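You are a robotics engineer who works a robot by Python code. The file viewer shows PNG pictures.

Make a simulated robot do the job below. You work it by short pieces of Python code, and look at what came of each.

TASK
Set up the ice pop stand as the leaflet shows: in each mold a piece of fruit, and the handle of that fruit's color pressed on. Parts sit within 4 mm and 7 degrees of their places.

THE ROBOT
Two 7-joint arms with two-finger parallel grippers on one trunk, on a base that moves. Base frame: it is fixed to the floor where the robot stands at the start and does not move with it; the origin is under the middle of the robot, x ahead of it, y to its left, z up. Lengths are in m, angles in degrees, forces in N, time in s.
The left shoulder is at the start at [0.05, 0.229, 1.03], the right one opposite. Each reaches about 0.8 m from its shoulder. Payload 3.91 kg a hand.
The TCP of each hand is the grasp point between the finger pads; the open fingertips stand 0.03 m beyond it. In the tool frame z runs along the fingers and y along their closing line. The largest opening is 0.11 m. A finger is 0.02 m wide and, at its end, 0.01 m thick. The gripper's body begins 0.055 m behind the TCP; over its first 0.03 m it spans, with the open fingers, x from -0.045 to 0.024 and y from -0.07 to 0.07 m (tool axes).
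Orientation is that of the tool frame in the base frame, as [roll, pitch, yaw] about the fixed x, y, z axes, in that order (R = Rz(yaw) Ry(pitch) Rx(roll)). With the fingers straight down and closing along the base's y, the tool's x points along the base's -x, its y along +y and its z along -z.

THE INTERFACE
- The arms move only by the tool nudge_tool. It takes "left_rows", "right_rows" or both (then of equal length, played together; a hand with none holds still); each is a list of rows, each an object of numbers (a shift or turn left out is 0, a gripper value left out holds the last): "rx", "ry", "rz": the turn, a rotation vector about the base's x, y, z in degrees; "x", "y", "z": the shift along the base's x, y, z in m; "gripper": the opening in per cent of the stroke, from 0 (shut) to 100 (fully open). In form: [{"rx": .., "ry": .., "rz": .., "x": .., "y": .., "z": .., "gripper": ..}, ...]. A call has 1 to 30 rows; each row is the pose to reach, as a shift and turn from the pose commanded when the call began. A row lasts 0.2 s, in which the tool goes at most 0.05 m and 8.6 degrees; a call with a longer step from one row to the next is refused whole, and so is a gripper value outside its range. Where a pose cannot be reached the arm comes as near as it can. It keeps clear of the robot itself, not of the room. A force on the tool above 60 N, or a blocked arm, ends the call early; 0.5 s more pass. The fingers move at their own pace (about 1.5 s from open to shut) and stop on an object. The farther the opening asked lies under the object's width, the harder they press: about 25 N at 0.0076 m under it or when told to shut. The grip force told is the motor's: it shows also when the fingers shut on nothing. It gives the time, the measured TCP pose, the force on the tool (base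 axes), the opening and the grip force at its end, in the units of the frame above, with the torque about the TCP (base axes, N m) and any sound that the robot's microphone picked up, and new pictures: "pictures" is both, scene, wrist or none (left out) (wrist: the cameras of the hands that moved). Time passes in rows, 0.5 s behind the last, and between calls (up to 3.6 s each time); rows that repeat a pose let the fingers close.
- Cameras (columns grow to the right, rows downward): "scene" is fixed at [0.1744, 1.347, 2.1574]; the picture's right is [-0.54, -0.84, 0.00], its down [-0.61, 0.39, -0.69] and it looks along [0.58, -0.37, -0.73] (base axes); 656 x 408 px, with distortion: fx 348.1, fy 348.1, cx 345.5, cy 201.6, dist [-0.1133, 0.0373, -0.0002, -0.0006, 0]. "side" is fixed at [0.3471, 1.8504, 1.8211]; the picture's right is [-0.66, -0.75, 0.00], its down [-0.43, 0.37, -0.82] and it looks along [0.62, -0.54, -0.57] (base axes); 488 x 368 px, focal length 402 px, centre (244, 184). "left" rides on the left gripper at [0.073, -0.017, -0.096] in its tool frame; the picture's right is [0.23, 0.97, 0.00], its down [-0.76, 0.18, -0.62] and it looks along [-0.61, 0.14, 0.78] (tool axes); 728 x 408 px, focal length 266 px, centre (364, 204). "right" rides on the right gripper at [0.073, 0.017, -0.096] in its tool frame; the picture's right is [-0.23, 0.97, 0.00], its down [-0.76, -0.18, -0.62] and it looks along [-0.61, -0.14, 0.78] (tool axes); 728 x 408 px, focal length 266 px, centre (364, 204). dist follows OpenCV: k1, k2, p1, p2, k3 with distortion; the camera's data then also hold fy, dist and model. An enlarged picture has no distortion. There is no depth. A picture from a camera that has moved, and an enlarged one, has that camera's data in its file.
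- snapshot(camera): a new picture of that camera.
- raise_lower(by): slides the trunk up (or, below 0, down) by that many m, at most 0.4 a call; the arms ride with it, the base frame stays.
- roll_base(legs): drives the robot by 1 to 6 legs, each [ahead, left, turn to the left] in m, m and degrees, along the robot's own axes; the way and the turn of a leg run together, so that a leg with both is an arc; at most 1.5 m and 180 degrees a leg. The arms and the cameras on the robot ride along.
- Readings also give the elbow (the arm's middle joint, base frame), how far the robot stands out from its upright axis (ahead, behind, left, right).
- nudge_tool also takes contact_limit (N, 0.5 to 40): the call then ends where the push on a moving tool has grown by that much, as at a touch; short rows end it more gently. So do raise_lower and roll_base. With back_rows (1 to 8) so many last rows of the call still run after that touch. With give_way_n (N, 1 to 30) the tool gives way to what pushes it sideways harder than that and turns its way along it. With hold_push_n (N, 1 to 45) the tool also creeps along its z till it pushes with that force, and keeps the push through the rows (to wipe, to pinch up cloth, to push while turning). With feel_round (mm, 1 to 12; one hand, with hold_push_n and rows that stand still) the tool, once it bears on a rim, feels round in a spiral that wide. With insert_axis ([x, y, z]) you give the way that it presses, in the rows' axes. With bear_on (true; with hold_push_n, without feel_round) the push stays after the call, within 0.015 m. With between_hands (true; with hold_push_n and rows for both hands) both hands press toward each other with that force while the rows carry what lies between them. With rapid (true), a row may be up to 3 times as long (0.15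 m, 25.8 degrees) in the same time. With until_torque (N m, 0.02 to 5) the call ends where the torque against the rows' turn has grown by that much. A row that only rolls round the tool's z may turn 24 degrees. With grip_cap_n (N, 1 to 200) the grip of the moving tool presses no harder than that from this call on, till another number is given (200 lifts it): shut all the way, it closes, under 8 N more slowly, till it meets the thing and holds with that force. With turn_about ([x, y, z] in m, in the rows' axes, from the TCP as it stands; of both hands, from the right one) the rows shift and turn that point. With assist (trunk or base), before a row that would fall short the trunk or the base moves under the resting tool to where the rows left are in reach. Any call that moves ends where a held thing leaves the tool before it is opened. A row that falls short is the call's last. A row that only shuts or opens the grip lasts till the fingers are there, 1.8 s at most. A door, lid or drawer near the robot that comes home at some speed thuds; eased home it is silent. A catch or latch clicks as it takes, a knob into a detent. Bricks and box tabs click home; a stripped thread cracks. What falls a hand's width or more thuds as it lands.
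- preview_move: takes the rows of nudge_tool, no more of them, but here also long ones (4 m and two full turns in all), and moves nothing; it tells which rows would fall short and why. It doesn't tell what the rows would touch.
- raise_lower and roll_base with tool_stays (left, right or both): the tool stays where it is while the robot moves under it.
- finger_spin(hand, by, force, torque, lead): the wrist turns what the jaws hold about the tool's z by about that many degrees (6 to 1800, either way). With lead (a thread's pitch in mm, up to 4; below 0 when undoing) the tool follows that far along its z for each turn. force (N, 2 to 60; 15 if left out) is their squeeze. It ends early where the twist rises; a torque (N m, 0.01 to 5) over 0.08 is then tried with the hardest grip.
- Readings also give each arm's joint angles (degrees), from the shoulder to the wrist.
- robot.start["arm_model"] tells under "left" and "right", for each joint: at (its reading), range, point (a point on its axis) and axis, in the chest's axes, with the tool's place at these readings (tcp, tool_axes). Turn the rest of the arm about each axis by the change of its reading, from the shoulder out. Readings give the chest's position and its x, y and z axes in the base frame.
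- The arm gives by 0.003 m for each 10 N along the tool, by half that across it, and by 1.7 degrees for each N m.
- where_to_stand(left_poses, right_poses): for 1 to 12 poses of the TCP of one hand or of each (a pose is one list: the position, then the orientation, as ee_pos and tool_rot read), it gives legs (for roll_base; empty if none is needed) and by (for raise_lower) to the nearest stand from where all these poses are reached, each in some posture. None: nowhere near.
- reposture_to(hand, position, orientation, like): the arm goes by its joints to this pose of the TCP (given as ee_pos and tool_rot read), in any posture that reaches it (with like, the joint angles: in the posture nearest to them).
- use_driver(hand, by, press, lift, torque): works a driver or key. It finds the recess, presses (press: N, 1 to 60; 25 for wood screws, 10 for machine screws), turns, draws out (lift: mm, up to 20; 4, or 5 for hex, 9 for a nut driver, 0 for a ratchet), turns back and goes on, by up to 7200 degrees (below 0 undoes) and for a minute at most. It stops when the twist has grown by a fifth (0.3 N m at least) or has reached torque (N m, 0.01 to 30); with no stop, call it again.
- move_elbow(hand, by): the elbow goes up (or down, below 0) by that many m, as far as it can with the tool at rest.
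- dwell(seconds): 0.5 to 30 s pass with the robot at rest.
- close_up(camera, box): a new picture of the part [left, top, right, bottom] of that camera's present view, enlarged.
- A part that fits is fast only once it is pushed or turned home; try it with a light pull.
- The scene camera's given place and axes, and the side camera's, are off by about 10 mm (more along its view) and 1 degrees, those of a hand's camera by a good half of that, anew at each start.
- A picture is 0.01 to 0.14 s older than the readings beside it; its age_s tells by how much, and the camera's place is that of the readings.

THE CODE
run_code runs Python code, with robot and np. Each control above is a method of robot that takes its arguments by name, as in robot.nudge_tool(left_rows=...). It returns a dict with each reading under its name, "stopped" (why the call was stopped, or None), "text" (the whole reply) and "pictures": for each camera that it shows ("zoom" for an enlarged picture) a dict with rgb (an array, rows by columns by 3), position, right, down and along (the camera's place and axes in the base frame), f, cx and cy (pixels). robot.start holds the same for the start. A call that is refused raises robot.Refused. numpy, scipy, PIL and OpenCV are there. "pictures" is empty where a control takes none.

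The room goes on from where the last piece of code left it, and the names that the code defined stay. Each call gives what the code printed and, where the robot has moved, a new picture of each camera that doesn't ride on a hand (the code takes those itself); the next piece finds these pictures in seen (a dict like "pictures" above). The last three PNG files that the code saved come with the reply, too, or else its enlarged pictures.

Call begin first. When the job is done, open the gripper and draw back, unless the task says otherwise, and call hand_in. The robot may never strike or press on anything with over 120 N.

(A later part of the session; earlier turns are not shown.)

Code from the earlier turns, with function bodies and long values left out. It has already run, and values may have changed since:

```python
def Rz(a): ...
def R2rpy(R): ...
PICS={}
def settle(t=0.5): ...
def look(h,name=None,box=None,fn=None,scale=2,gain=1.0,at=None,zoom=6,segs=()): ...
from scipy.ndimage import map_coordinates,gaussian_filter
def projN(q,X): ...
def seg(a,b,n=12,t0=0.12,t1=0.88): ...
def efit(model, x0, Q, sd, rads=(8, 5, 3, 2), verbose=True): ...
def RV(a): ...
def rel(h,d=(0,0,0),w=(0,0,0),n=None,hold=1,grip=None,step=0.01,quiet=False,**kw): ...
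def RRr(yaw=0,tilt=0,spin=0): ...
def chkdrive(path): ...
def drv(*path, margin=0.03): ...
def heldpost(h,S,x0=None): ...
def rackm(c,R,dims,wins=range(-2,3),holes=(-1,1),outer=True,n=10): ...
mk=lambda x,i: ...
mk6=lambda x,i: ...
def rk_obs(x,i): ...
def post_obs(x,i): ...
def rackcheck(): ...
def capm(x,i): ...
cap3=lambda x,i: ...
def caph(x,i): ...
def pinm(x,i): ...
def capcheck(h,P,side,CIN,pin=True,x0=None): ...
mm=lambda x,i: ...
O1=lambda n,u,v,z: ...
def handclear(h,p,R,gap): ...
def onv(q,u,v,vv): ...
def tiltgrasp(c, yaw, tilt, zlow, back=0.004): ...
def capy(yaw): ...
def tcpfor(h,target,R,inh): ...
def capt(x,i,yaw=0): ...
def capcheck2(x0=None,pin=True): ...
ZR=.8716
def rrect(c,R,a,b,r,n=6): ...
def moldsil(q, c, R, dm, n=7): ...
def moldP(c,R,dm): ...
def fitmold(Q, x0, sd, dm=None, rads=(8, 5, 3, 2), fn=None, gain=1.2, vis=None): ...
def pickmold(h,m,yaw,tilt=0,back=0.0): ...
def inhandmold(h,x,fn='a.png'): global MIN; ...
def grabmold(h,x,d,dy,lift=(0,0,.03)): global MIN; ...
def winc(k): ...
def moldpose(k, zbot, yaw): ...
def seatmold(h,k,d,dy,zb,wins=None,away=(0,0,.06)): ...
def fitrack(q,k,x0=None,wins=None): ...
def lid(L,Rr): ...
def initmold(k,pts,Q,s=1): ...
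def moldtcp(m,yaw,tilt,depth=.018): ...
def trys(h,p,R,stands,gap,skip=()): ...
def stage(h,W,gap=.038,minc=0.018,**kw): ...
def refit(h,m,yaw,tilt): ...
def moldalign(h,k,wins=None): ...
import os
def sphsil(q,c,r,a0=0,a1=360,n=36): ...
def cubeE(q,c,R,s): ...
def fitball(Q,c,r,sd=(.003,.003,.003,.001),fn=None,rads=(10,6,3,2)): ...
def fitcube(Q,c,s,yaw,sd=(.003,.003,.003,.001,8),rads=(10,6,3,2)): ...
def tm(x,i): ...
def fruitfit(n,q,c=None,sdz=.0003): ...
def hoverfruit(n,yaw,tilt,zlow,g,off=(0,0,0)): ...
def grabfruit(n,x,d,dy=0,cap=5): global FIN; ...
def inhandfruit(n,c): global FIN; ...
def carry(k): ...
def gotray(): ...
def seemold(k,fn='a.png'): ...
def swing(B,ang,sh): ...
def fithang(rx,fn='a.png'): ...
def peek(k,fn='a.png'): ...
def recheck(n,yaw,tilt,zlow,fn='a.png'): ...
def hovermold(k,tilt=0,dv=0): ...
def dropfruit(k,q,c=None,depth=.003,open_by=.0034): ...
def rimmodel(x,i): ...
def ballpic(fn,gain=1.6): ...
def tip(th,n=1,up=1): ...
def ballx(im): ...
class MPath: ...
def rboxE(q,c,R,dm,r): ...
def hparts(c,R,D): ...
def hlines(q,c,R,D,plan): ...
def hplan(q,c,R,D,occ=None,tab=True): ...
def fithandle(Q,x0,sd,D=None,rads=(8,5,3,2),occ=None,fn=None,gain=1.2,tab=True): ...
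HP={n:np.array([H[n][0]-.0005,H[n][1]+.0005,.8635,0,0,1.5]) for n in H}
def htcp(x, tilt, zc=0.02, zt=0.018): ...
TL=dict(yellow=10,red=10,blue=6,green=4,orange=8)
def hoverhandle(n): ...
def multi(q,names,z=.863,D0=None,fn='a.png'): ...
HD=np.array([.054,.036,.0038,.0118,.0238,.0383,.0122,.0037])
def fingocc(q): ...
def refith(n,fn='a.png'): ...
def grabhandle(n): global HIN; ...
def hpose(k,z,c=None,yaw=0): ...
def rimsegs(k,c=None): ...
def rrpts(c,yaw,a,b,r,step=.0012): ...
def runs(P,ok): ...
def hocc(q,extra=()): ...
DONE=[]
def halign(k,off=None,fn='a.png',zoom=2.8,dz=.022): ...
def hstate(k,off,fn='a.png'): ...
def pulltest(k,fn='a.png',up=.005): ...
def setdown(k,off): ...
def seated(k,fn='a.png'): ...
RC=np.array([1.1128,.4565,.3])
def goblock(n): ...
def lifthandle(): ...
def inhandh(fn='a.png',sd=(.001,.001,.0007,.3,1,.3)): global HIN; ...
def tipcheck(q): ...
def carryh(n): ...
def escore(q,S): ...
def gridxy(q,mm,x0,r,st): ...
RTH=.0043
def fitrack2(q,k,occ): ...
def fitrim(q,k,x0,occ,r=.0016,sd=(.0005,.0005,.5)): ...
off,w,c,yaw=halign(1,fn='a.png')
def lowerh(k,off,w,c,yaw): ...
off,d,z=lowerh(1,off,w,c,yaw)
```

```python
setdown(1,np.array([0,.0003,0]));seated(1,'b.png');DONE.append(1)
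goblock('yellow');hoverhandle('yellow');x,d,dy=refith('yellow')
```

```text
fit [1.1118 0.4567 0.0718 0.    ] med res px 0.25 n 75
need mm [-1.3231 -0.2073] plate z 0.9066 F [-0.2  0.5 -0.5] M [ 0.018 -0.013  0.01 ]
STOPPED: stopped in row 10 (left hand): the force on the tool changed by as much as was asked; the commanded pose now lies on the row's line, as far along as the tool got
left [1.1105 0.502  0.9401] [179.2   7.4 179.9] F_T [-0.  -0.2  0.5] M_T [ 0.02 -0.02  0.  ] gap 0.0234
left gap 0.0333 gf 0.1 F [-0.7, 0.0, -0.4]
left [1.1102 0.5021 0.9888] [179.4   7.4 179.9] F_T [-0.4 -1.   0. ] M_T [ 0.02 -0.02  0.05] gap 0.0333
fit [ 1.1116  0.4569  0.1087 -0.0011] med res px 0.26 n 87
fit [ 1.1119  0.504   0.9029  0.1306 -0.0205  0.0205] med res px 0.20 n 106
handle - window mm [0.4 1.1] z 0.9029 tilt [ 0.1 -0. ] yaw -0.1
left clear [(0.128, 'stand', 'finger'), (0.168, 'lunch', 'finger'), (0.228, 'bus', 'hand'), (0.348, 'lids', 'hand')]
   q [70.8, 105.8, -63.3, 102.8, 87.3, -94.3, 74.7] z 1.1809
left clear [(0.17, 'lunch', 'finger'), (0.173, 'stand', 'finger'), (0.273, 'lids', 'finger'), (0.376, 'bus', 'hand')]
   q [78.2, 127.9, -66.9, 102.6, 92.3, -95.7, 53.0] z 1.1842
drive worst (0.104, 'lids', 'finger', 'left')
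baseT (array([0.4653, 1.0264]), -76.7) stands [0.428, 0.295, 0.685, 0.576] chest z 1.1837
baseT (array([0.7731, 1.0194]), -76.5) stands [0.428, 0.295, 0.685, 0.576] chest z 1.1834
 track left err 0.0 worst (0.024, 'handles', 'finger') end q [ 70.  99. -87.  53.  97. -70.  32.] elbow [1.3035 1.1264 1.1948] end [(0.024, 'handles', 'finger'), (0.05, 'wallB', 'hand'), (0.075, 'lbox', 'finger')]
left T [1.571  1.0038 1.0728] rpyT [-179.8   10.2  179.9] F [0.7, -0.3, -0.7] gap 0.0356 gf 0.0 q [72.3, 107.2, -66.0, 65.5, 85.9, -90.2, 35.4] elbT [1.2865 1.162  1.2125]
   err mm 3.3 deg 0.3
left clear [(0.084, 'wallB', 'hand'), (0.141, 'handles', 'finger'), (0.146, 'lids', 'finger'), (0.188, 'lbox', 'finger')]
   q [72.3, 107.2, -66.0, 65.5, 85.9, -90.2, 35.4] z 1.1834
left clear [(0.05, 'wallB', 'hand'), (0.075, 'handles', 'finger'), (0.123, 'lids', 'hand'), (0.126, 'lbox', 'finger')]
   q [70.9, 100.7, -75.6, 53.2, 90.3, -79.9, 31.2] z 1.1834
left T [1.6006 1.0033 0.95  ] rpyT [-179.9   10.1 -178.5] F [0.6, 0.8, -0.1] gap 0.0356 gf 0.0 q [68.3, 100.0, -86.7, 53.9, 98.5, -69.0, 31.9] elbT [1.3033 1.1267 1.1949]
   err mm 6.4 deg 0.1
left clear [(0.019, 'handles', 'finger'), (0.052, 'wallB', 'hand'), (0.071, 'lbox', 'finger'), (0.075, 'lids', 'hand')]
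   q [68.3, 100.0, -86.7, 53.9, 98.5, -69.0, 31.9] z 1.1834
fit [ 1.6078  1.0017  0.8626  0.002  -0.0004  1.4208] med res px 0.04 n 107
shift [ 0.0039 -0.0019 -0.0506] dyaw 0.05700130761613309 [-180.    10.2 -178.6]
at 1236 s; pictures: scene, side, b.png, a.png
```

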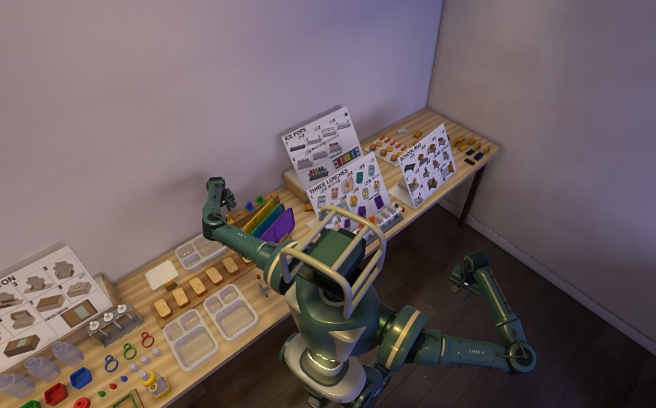

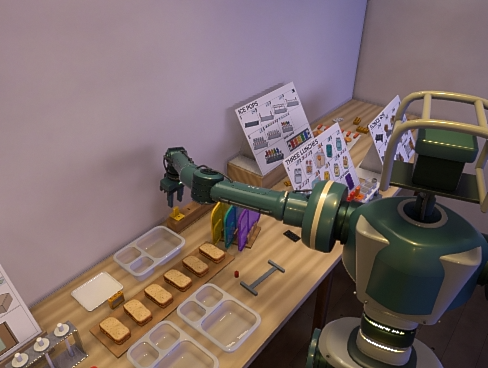

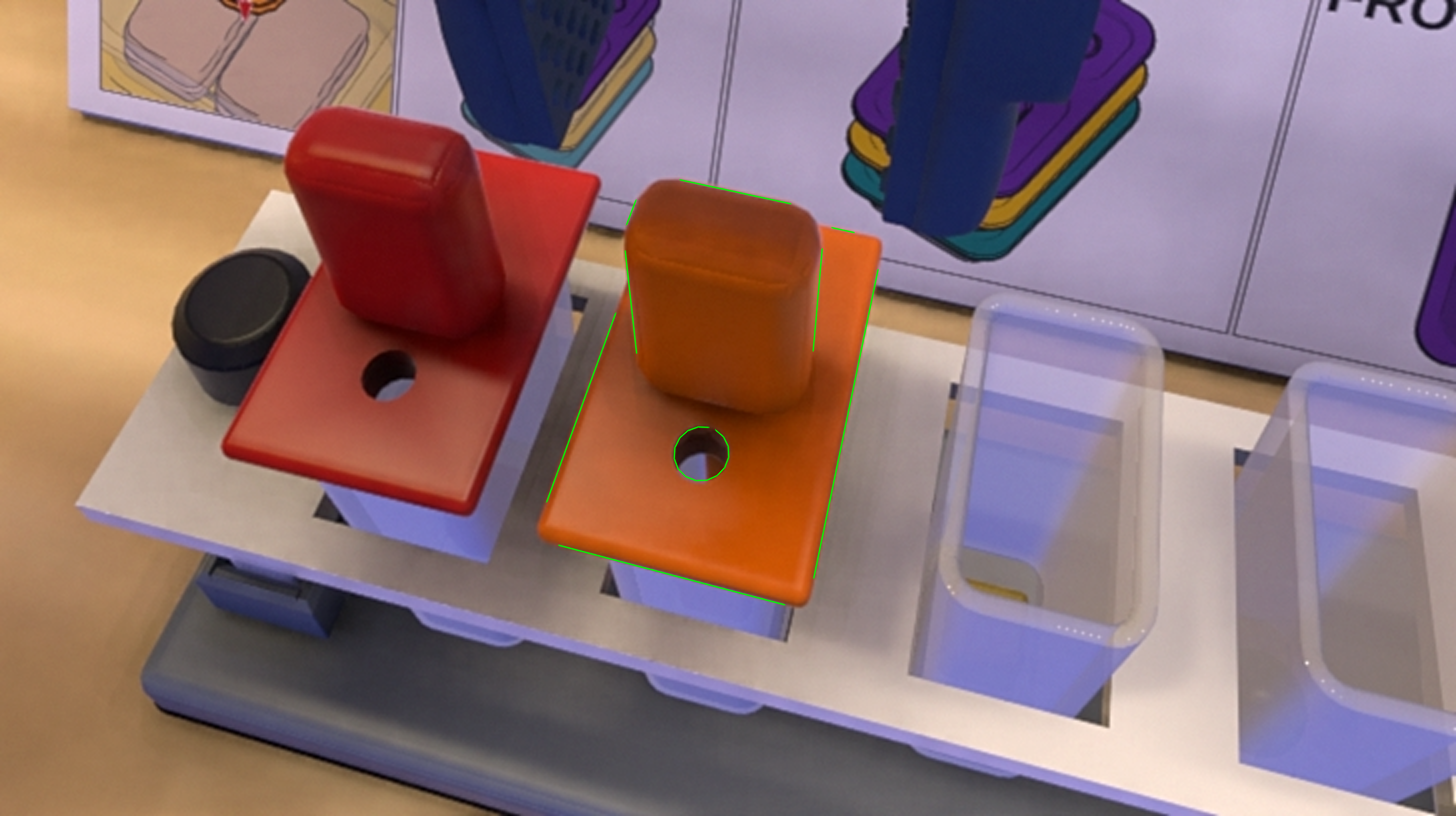

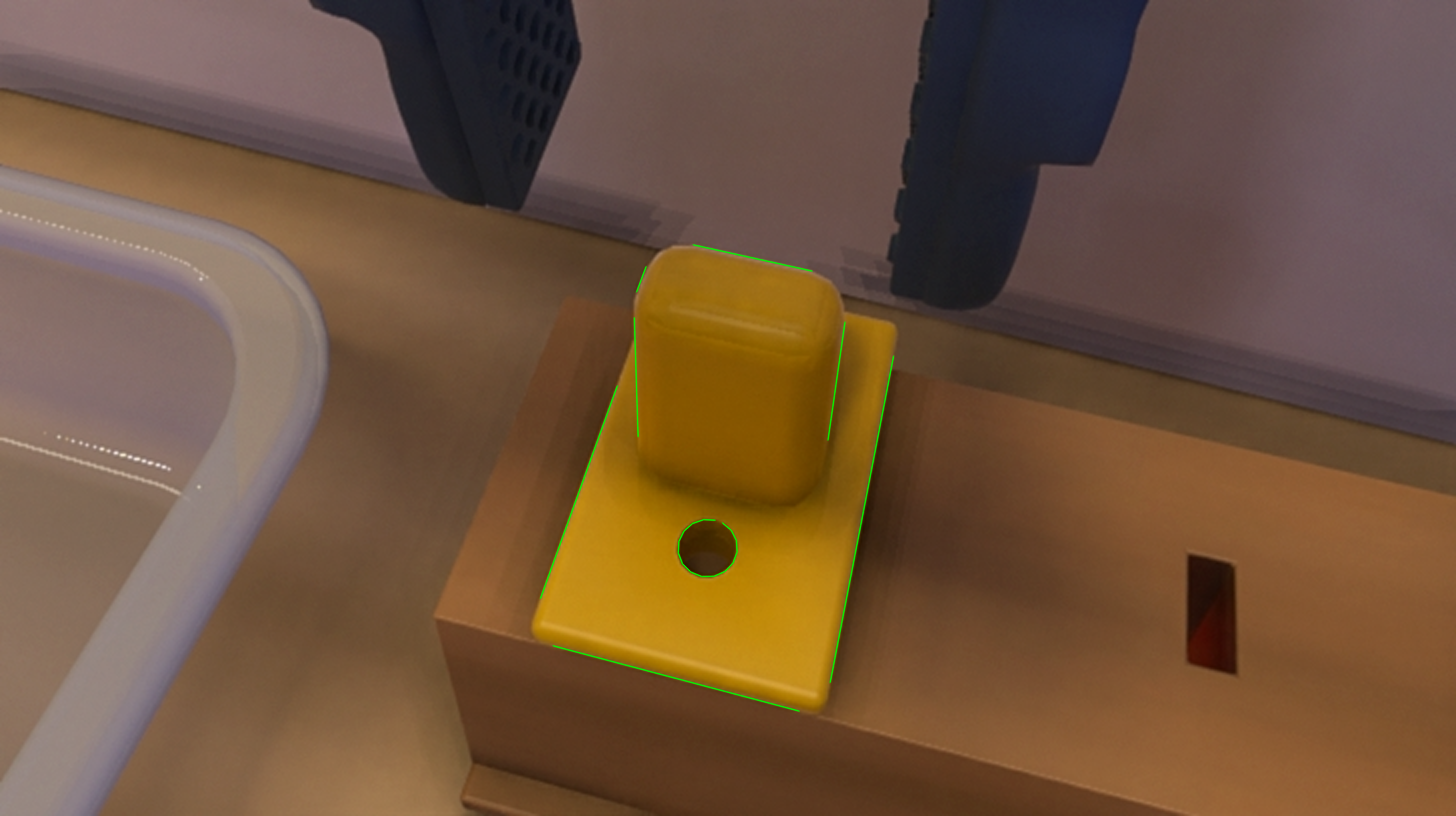

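```python
RC=np.array([1.1120,.4568,.15])
r=grabhandle('yellow');assert not r['stopped'];y,q=lifthandle();tipcheck(q);os.remove('b.png')
```

```text
fit [ 1.6078  1.0017  0.8626  0.002  -0.0003  1.412 ] med res px 0.03 n 107
shift [ 0.0039 -0.0019 -0.0506] dyaw 0.0482198702190999 [-180.    10.2 -178.6]
left [1.6064 0.9985 0.9256] [ 179.7    9.9 -178.7] F_T [0.4 0.  0.4] M_T [ 0.02 -0.01  0.01] gap 0.0356
fit [ 1.608   1.0006  0.8632 -0.0044 -0.0034  1.4785] med res px 0.18 n 103
shift [-0.0011  0.0019 -0.0248] dyaw 0.11981930630463467 [ 179.7    9.8 -178.6]
left [1.6056 1.0003 0.9007] [ 179.6    9.7 -178. ] F_T [-0.1 -0.7  0. ] M_T [ 0.02  0.02 -0.01] gap 0.0356
left gap 0.0235 gf 18.7 F [-0.5, 0.9, 0.7]
left [1.6047 1.001  0.9125] [ 179.6    9.7 -178. ] F_T [ 0.4 -0.2 -0.8] M_T [-0.01 -0.03  0.  ] gap 0.0235
fit [ 1.6076  1.0015  0.876   0.1231 -2.66    1.4452] med res px 0.24 n 61
in hand [ 0.003  -0.0001  0.0371] [ 179.6   -7.1 -179.5]
left [1.6052 1.0006 0.9431] [ 179.6    9.7 -178. ] F_T [-0.3  0.1 -0.1] M_T [-0.01  0.01 -0.01] gap 0.0235
left [1.6032 1.0006 0.9884] [ 179.7    9.7 -178. ] F_T [-0.1 -0.2  0.4] M_T [-0.02  0.01 -0.01] gap 0.0235
fit [ 1.6072  1.0004  0.9493  0.0855 -1.0942  1.9041] med res px 0.27 n 61
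in hand [0.0027 0.0001 0.0385] [ 179.8   -8.6 -179.9]
tip px [710.9624 664.7537]
at 1248 s; pictures: scene, side, a.png
```

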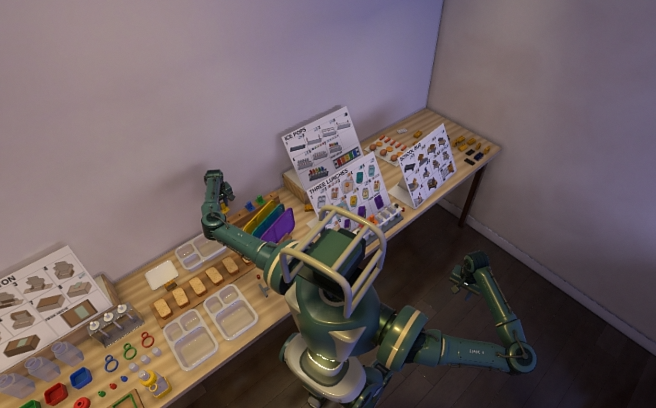

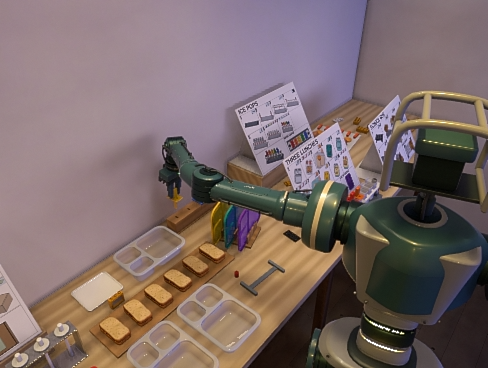

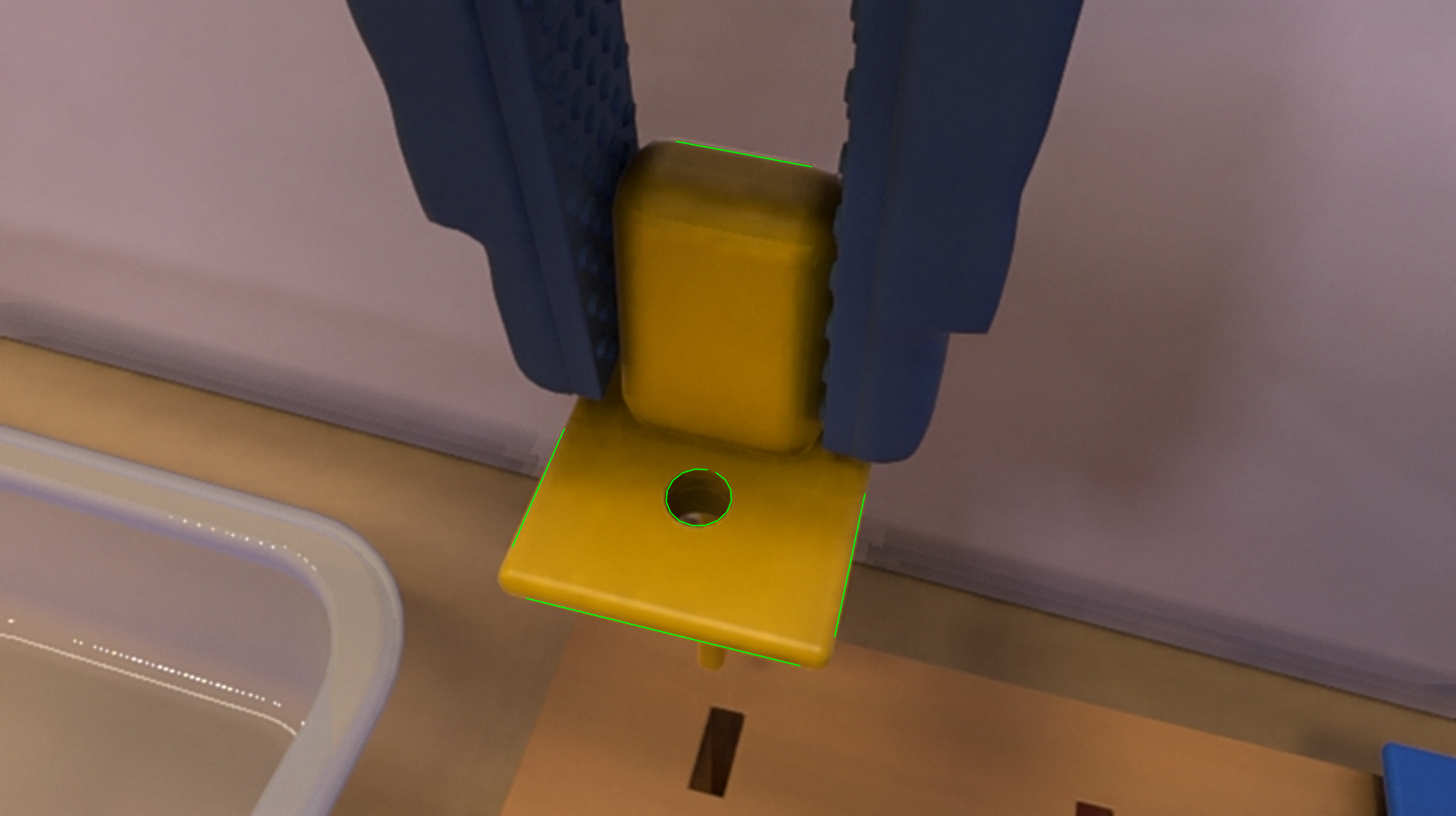

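```python
def plumb(fn=None):
    global HIN
    q=PICS['hi'];c=q['ptool']+q['Rtool']@HIN[0];Rm=q['Rtool']@HIN[1];yaw=np.degrees(np.arctan2(Rm[1,0],Rm[0,0]))
    y=fithandle([q],[*c,0,0,yaw],[.001,.001,.001,.1,.05,.3],HD,rads=(5,3,2,2),occ=fingocc(q),fn=fn)
    Rm=RV([y[3],y[4],0])@Rz(y[5]);HIN=(q['Rtool'].T@(y[:3]-q['ptool']),q['Rtool'].T@Rm);print('in hand',HIN[0],np.round(R2rpy(HIN[1]),1));tipcheck(q)
plumb()
carryh('yellow');off,w,c,yaw=halign(0,fn='a.png')
```

```text
fit [ 1.6074  1.0005  0.9486  0.0555 -0.026   1.8021] med res px 0.25 n 61
in hand [0.0026 0.0002 0.0392] [ 179.7   -9.7 -179.8]
tip px [708.8445 671.5522]
left T [1.5863 1.0026 1.1027] rpyT [-180.    10.1 -179.1] F [-0.6, 0.1, 0.9] gap 0.0235 gf 19.2 q [78.3, 101.3, -59.7, 57.1, 76.1, -98.4, 31.4] elbT [1.2961 1.1343 1.2064]
   err mm 3.4 deg 0.1
left clear [(0.068, 'wallB', 'hand'), (0.171, 'handles', 'finger'), (0.177, 'lids', 'finger'), (0.221, 'lbox', 'finger')]
   q [78.3, 101.3, -59.7, 57.1, 76.1, -98.4, 31.4] z 1.1872
left T [1.4488 0.9983 1.1075] rpyT [ 179.9   10.1 -179.1] F [-0.6, 0.2, -0.3] gap 0.0235 gf 18.8 q [82.0, 121.7, -67.2, 100.5, 88.6, -99.3, 56.1] elbT [1.239  1.2292 1.2158]
   err mm 3.6 deg 0.2
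left clear [(0.108, 'lids', 'finger'), (0.207, 'wallB', 'hand'), (0.227, 'handles', 'finger'), (0.228, 'lbox', 'finger')]
   q [82.0, 121.7, -67.2, 100.5, 88.6, -99.3, 56.1] z 1.1872
drive worst (0.107, 'lids', 'finger', 'left')
baseT (array([0.4688, 1.0183]), -77.0) stands [0.428, 0.295, 0.688, 0.576] chest z 1.1876
baseT (array([0.4633, 0.6168]), -76.9) stands [0.428, 0.295, 0.687, 0.576] chest z 1.1882
left T [1.1111 0.4569 1.0779] rpyT [ 179.7    9.8 -179.8] F [0.7, -0.5, -0.7] gap 0.0235 gf 18.9 q [76.5, 102.1, -65.2, 101.0, 85.4, -98.8, 75.3] elbT [0.9915 0.7396 1.2059]
   err mm 3.4 deg 0.2
left clear [(0.144, 'stand', 'finger'), (0.178, 'lunch', 'finger'), (0.196, 'bus', 'hand'), (0.382, 'lids', 'hand')]
   q [76.5, 102.1, -65.2, 101.0, 85.4, -98.8, 75.3] z 1.1887
left clear [(0.082, 'stand', 'finger'), (0.151, 'lunch', 'finger'), (0.178, 'bus', 'hand'), (0.361, 'lids', 'hand')]
   q [71.8, 103.5, -73.0, 103.3, 84.8, -86.5, 77.7] z 1.1888
fit [ 1.1114  0.456   0.1075 -0.0009] med res px 0.27 n 97
fit [ 1.1126  0.456  -0.0148] med res px 0.25 n 119
rim-window mm [ 1.223  -0.0375 -0.1223] need mm [3.6667 0.9739] dyaw -0.09 plate z 0.9769 axis [0.3189 0.2086]
at 1262 s; pictures: scene, side, a.png
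```

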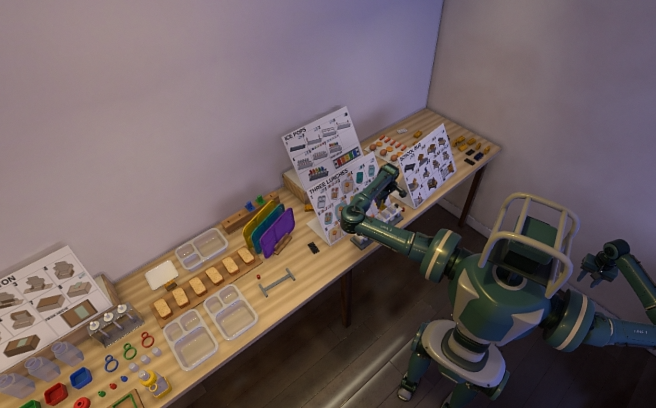

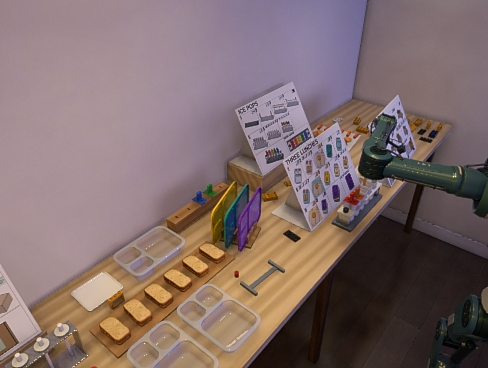

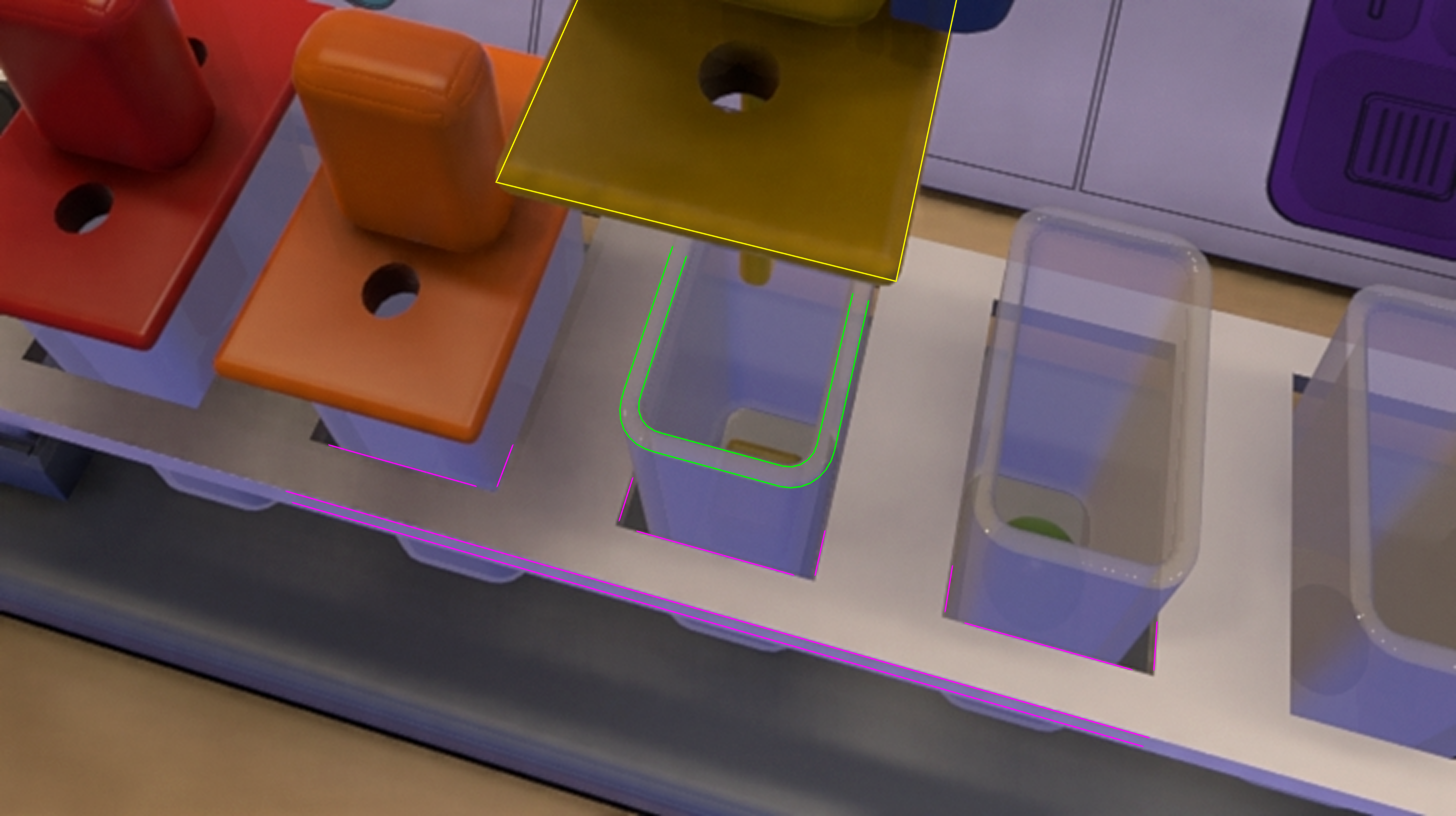

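```python
off,d,z=lowerh(0,off,w,c,yaw);os.remove('b.png')
```

```text
left [1.11   0.4575 0.9628] [-180.     9.4 -179.7] F_T [-0.9 -0.1  0.1] M_T [-0.   -0.01  0.01] gap 0.0235
fit [ 1.1125  0.4566  0.0909 -0.0007] med res px 0.27 n 83
fit [1.1136 0.4568 0.0043] med res px 0.22 n 43
rim-window mm [ 1.1576  0.1611 -0.0867] need mm [ 0.045  -0.7521] dyaw -0.07 plate z 0.9253 axis [0.3282 0.17  ]
left [1.1091 0.4577 0.9488] [-180.     9.3 -179.7] F_T [-0.9 -0.7 -0.1] M_T [-0.03  0.    0.01] gap 0.0235
fit [ 1.1121  0.457   0.1702 -0.0007] med res px 0.26 n 76
need mm [ 0.1841 -0.26  ] plate z 0.9106 F [-0.   0.6  0.1] M [ 0.023  0.016 -0.02 ]
STOPPED: stopped in row 11 (left hand): the force on the tool changed by as much as was asked; the commanded pose now lies on the row's line, as far along as the tool got
left [1.1095 0.4568 0.9412] [ 179.8    9.8 -179.7] F_T [0.7 0.4 0.9] M_T [-0.01 -0.06  0.01] gap 0.0235
fit [ 1.1114  0.4569  0.0667 -0.0002] med res px 0.29 n 79
need mm [-0.9078  0.2812] plate z 0.9024 F [-0.2 -0.1  1.3] M [ 0.039 -0.007 -0.01 ]
at 1273 s; pictures: scene, side, a.png
```

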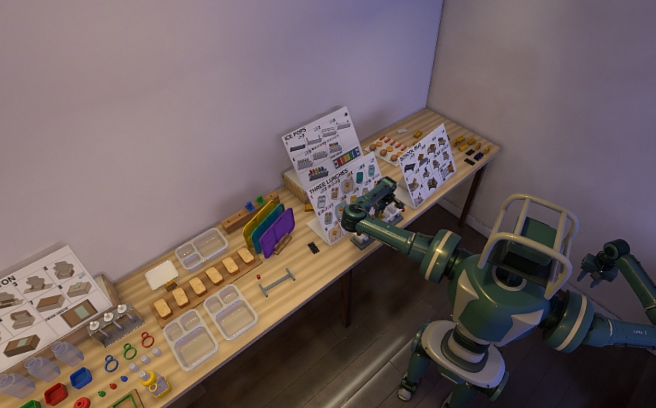

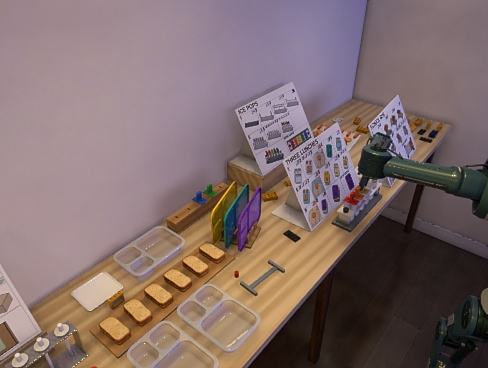

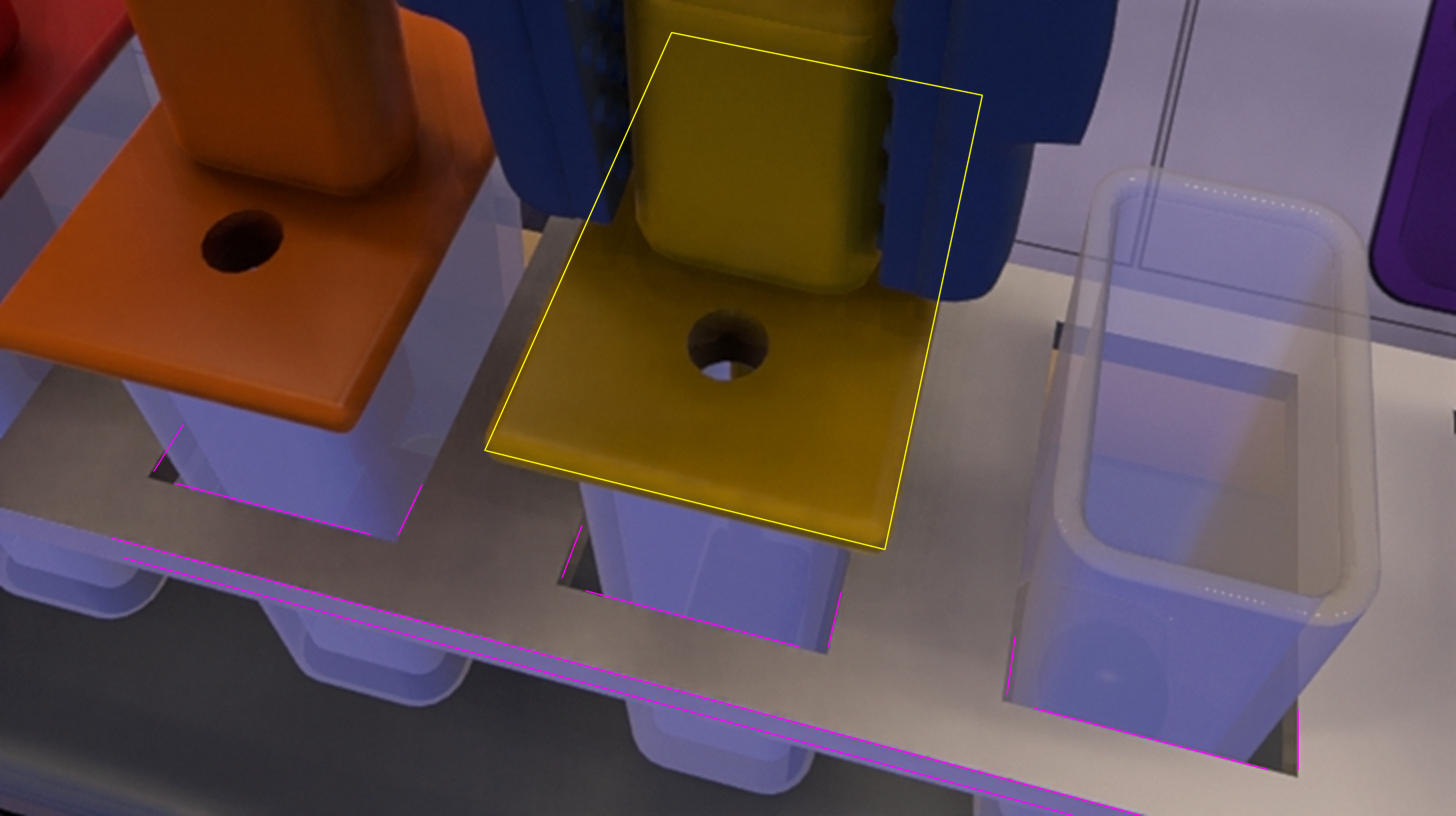

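```python
def pressh(k,off):
    r=rel('left',[0,0,-.010],step=.0006,hold=2,contact_limit=18);assert r['stopped'];settle();d,z=hstate(k,off,None)
    pulltest(k,'a.png',up=.005)
pressh(0,off)
```

```text
STOPPED: stopped in row 18 (left hand): the force on the tool changed by as much as was asked; the commanded pose now lies on the row's line, as far along as the tool got
left [1.1093 0.4571 0.941 ] [-179.8   10.  -179.7] F_T [-0.3  0.   3.4] M_T [0.03 0.09 0.03] gap 0.0235
fit [ 1.1119  0.4573 -0.0059 -0.0003] med res px 0.50 n 80
need mm [-0.9509  0.2398] plate z 0.9024 F [-0.3 -0.1  3.4] M [0.018 0.109 0.01 ]
left [1.1101 0.4556 0.9443] [-179.9   10.1 -179.6] F_T [-0.2 -0.3  0. ] M_T [ 0.    0.02 -0.02] gap 0.0235
at 1281 s; pictures: scene, side, a.png
```

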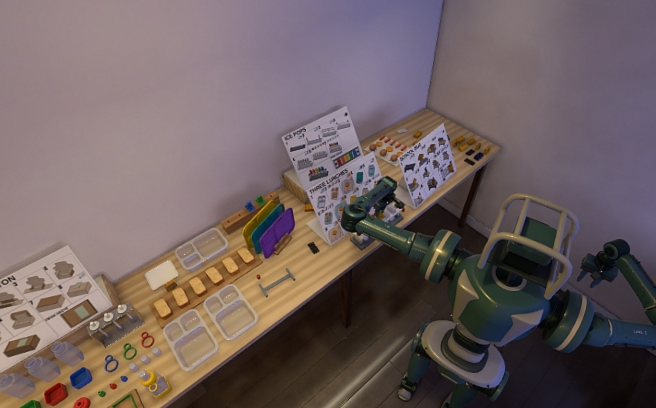

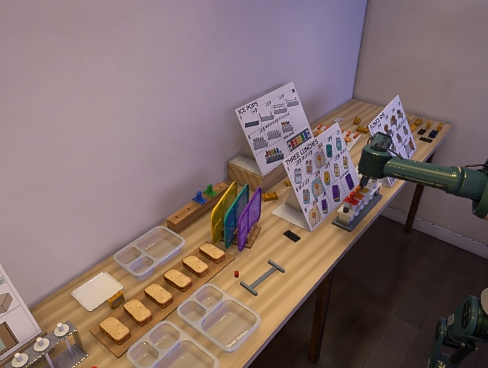

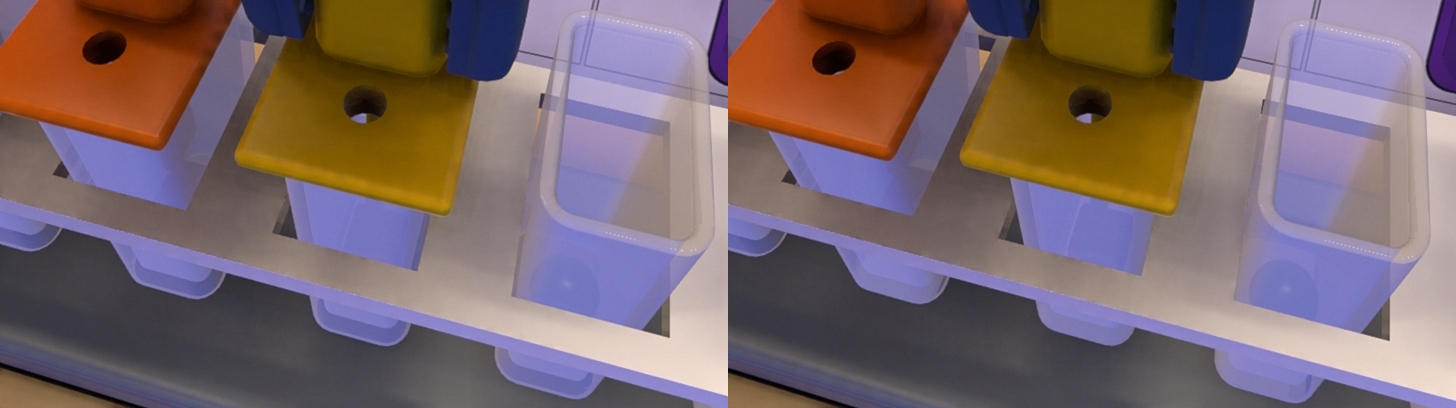

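```python
setdown(0,np.array([.0005,0,0]));seated(0,'b.png');DONE.append(0)
TL['green']=3.5
goblock('green');p,R=htcp(HP['green'],TL['green']);print(handclear('left',p,R,.035))
hoverhandle('green');x,d,dy=refith('green');look('left',fn='c.png');
```

```text
fit [1.1121 0.4564 0.175  0.0003] med res px 0.33 n 84
need mm [-1.2763  0.4477] plate z 0.9053 F [ 0.8 -0.2 -0.2] M [ 0.018 -0.013  0.01 ]
STOPPED: stopped in row 8 (left hand): the force on the tool changed by as much as was asked; the commanded pose now lies on the row's line, as far along as the tool got
left [1.1084 0.456  0.9411] [-179.8   10.2 -179.5] F_T [ 0.4 -0.9  0.5] M_T [-0.    0.05  0.01] gap 0.0235
left gap 0.0334 gf 0.1 F [0.3, 1.1, -0.6]
left [1.1081 0.4556 0.9934] [-179.9   10.  -179.6] F_T [0.3 1.2 0.2] M_T [0.01 0.02 0.01] gap 0.0334
fit [ 1.1116  0.4554  0.2317 -0.    ] med res px 0.28 n 86
fit [ 1.1128  0.4549  0.9032 -0.0816  0.635   0.1759] med res px 0.09 n 110
handle - window mm [ 1.3 -0.5] z 0.9032 tilt [-0.1  0.6] yaw -0.1
left T [1.112  0.4567 1.0575] rpyT [180.   10.  179.8] F [-0.9, 0.1, -0.7] gap 0.0354 gf 0.1 q [70.9, 103.2, -63.8, 101.5, 86.1, -93.9, 75.3] elbT [0.9882 0.7406 1.2093]
   err mm 3.4 deg 0.2
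left clear [(0.123, 'stand', 'finger'), (0.165, 'lunch', 'finger'), (0.188, 'bus', 'hand'), (0.371, 'lids', 'hand')]
   q [70.9, 103.2, -63.8, 101.5, 86.1, -93.9, 75.3] z 1.1831
left clear [(0.173, 'stand', 'finger'), (0.175, 'lunch', 'finger'), (0.289, 'lids', 'finger'), (0.345, 'bus', 'hand')]
   q [76.9, 128.2, -65.4, 103.6, 93.3, -95.8, 54.1] z 1.1812
drive worst (0.089, 'lunch', 'finger', 'left')
baseT (array([0.4705, 0.8247]), -76.80000000000001) stands [0.428, 0.295, 0.679, 0.576] chest z 1.1809
baseT (array([0.7656, 0.8295]), -76.5) stands [0.428, 0.295, 0.679, 0.576] chest z 1.1808
[(0.002, 'handles'), (0.018, 'lids'), (0.035, 'wallB')]
 track left err 0.0 worst (0.024, 'handles', 'finger') end q [ 62.  88. -71.  29.  97. -81.  19.] elbow [1.3087 0.8765 1.1712] end [(0.024, 'handles', 'finger'), (0.035, 'wallB', 'hand'), (0.066, 'lids', 'hand')]
left clear [(0.085, 'wallB', 'hand'), (0.099, 'lids', 'finger'), (0.126, 'ice', 'hand'), (0.139, 'handles', 'finger')]
   q [69.9, 105.3, -63.8, 62.3, 85.6, -90.3, 34.4] z 1.1808
left clear [(0.035, 'wallB', 'hand'), (0.076, 'handles', 'finger'), (0.106, 'lids', 'finger'), (0.12, 'ice', 'hand')]
   q [70.1, 88.3, -61.0, 29.7, 80.6, -90.7, 19.0] z 1.1808
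left clear [(0.023, 'handles', 'finger'), (0.034, 'wallB', 'hand'), (0.066, 'lids', 'hand'), (0.121, 'ice', 'hand')]
   q [58.7, 87.6, -68.0, 28.6, 96.4, -81.1, 18.6] z 1.1808
fit [ 1.6127  0.8097  0.8619  0.0035 -0.0018  1.2404] med res px 0.29 n 108
shift [ 0.0005  0.001  -0.0553] dyaw -0.2941298424693741 [ 179.9    3.6 -178.5]
at 1301 s; pictures: scene, side, b.png, a.png, c.png
```

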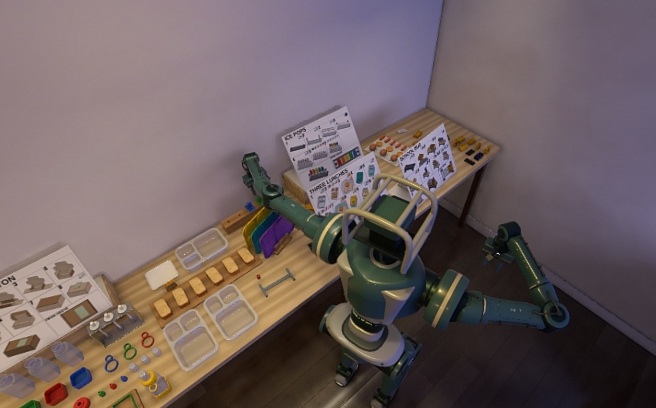

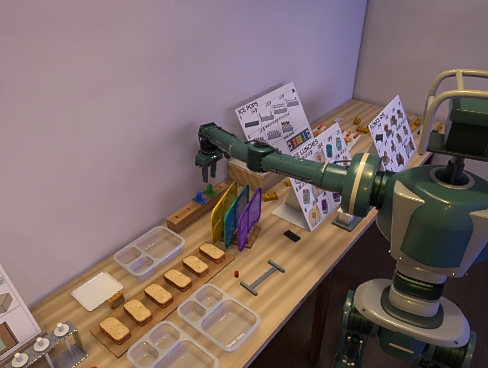

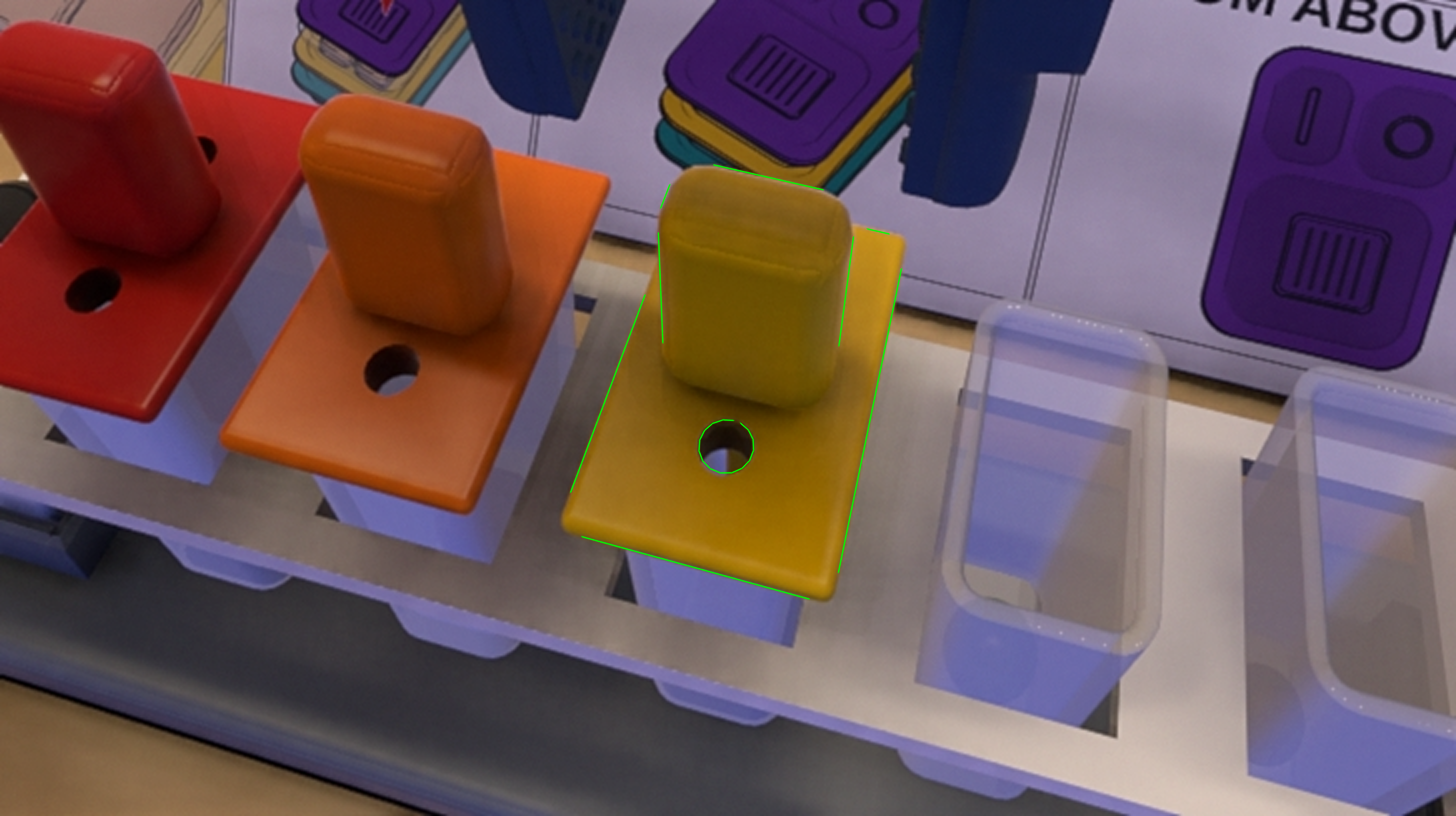

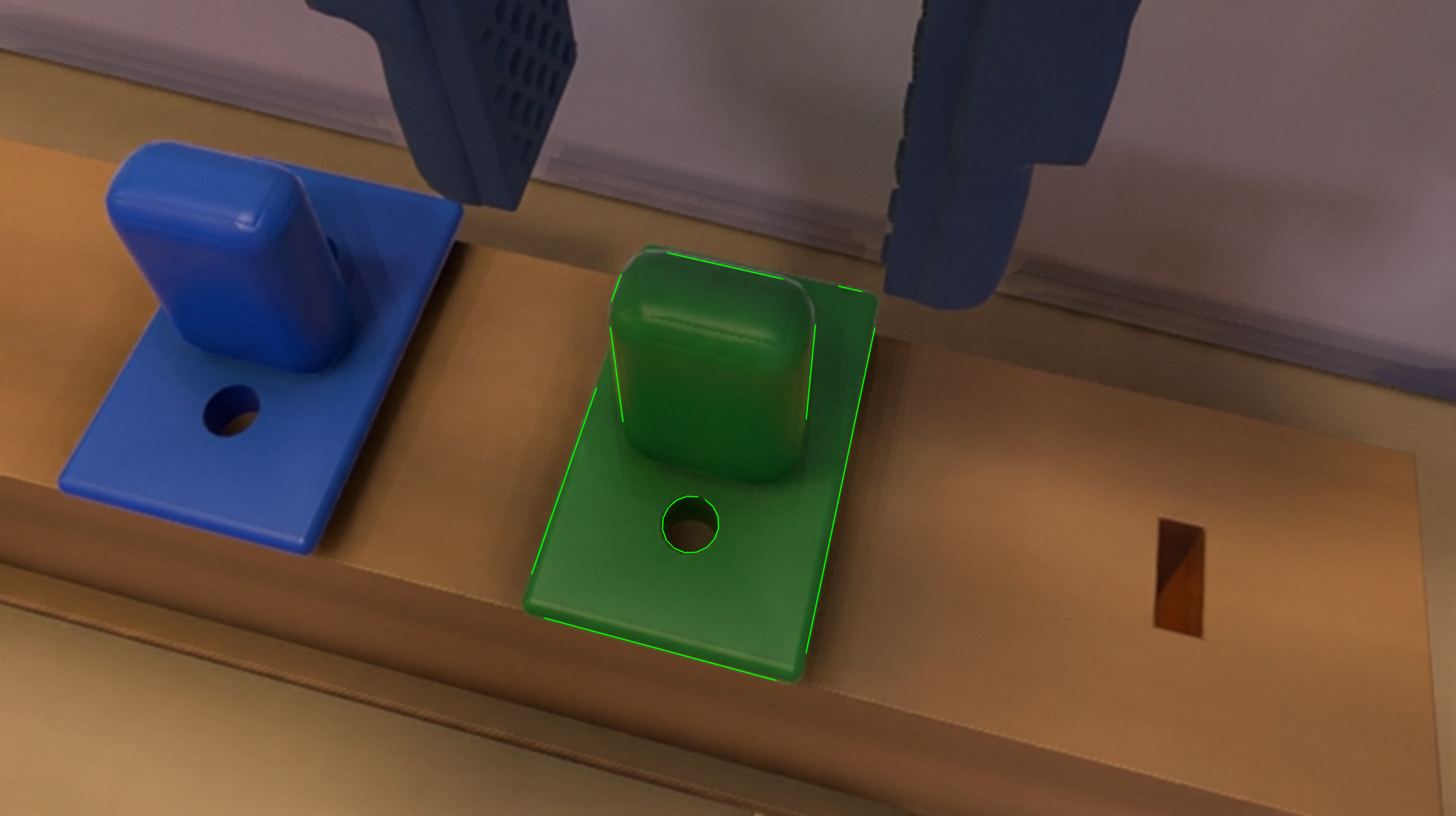

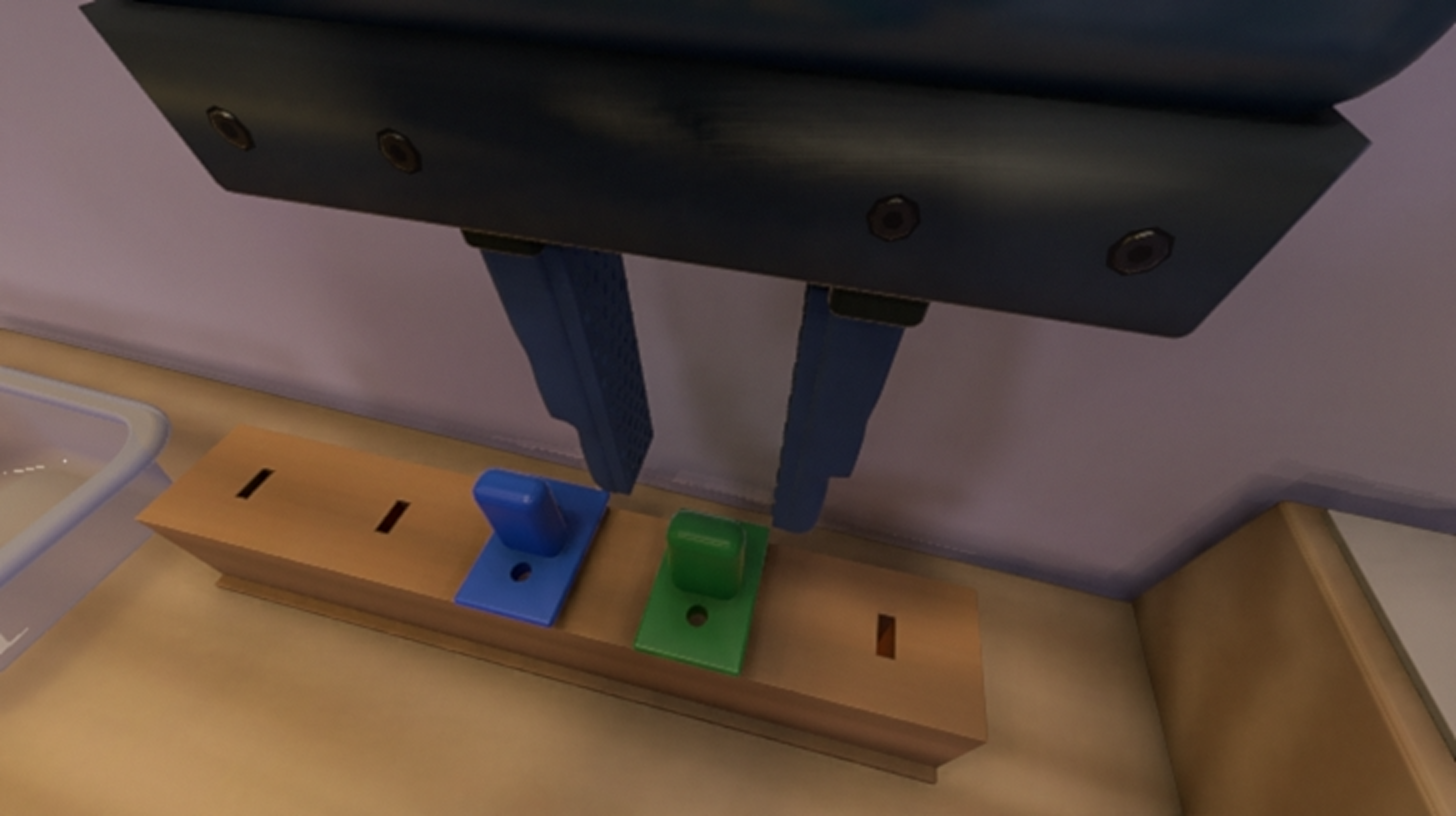

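```python
import inspect
print(DONE, TL)
look('left','x',fn='a.png') if False else None
```

```text
[2, 1, 0] {'yellow': 10, 'red': 10, 'blue': 6, 'green': 3.5, 'orange': 8}
at 1301 s; pictures: none, as the robot has not moved
```

```python
r=grabhandle('green'); print(r['stopped']); assert not r['stopped']
y,q=lifthandle(); plumb('c.png')
```

```text
fit [ 1.6127  0.8097  0.8619  0.0034 -0.0019  1.2391] med res px 0.26 n 108
shift [ 0.0005  0.001  -0.0553] dyaw -0.295392337471867 [ 179.9    3.6 -178.5]
left [1.6132 0.8083 0.9238] [ 179.9    3.6 -179. ] F_T [-0.2  0.6 -0.4] M_T [0.04 0.   0.  ] gap 0.0354
fit [ 1.6141  0.8095  0.8616 -0.0012 -0.0028  1.371 ] med res px 0.27 n 100
shift [ 0.0005  0.0009 -0.0242] dyaw 0.40151060084826895 [ 179.9    3.7 -179. ]
left [1.6139 0.8098 0.9001] [ 179.9    3.6 -178.5] F_T [-0.  -0.2 -0.3] M_T [0.   0.03 0.  ] gap 0.0354
left gap 0.0236 gf 18.3 F [1.0, 0.0, -0.4]
left [1.6129 0.8083 0.9123] [ 179.9    3.6 -178.5] F_T [-0.2  0.6 -0.5] M_T [ 0.01 -0.01 -0.03] gap 0.0236
fit [ 1.6131  0.8084  0.8749 -0.3173 -1.2492  0.9629] med res px 0.23 n 59
in hand [ 0.0017 -0.0002  0.0366] [ 179.5   -2.4 -179.5]
None
left [1.6114 0.8089 0.9415] [-180.     3.6 -178.5] F_T [ 0.5 -0.1 -0.7] M_T [ 0.01 -0.02  0.  ] gap 0.0236
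left [1.6116 0.8091 0.9854] [-179.9    3.5 -178.5] F_T [ 0.1  0.5 -0.7] M_T [-0.06  0.02  0.03] gap 0.0236
fit [ 1.6125  0.8091  0.9484 -0.465  -0.7285  1.3949] med res px 0.22 n 59
in hand [0.0014 0.     0.0372] [ 179.5   -2.9 -179.9]
fit [ 1.6126  0.8092  0.9479 -0.0088 -0.0253  1.6367] med res px 0.24 n 60
in hand [0.0013 0.0001 0.0377] [179.9  -3.5 179.9]
tip px [716.2218 634.4841]
at 1313 s; pictures: scene, side, b.png, a.png, c.png
```

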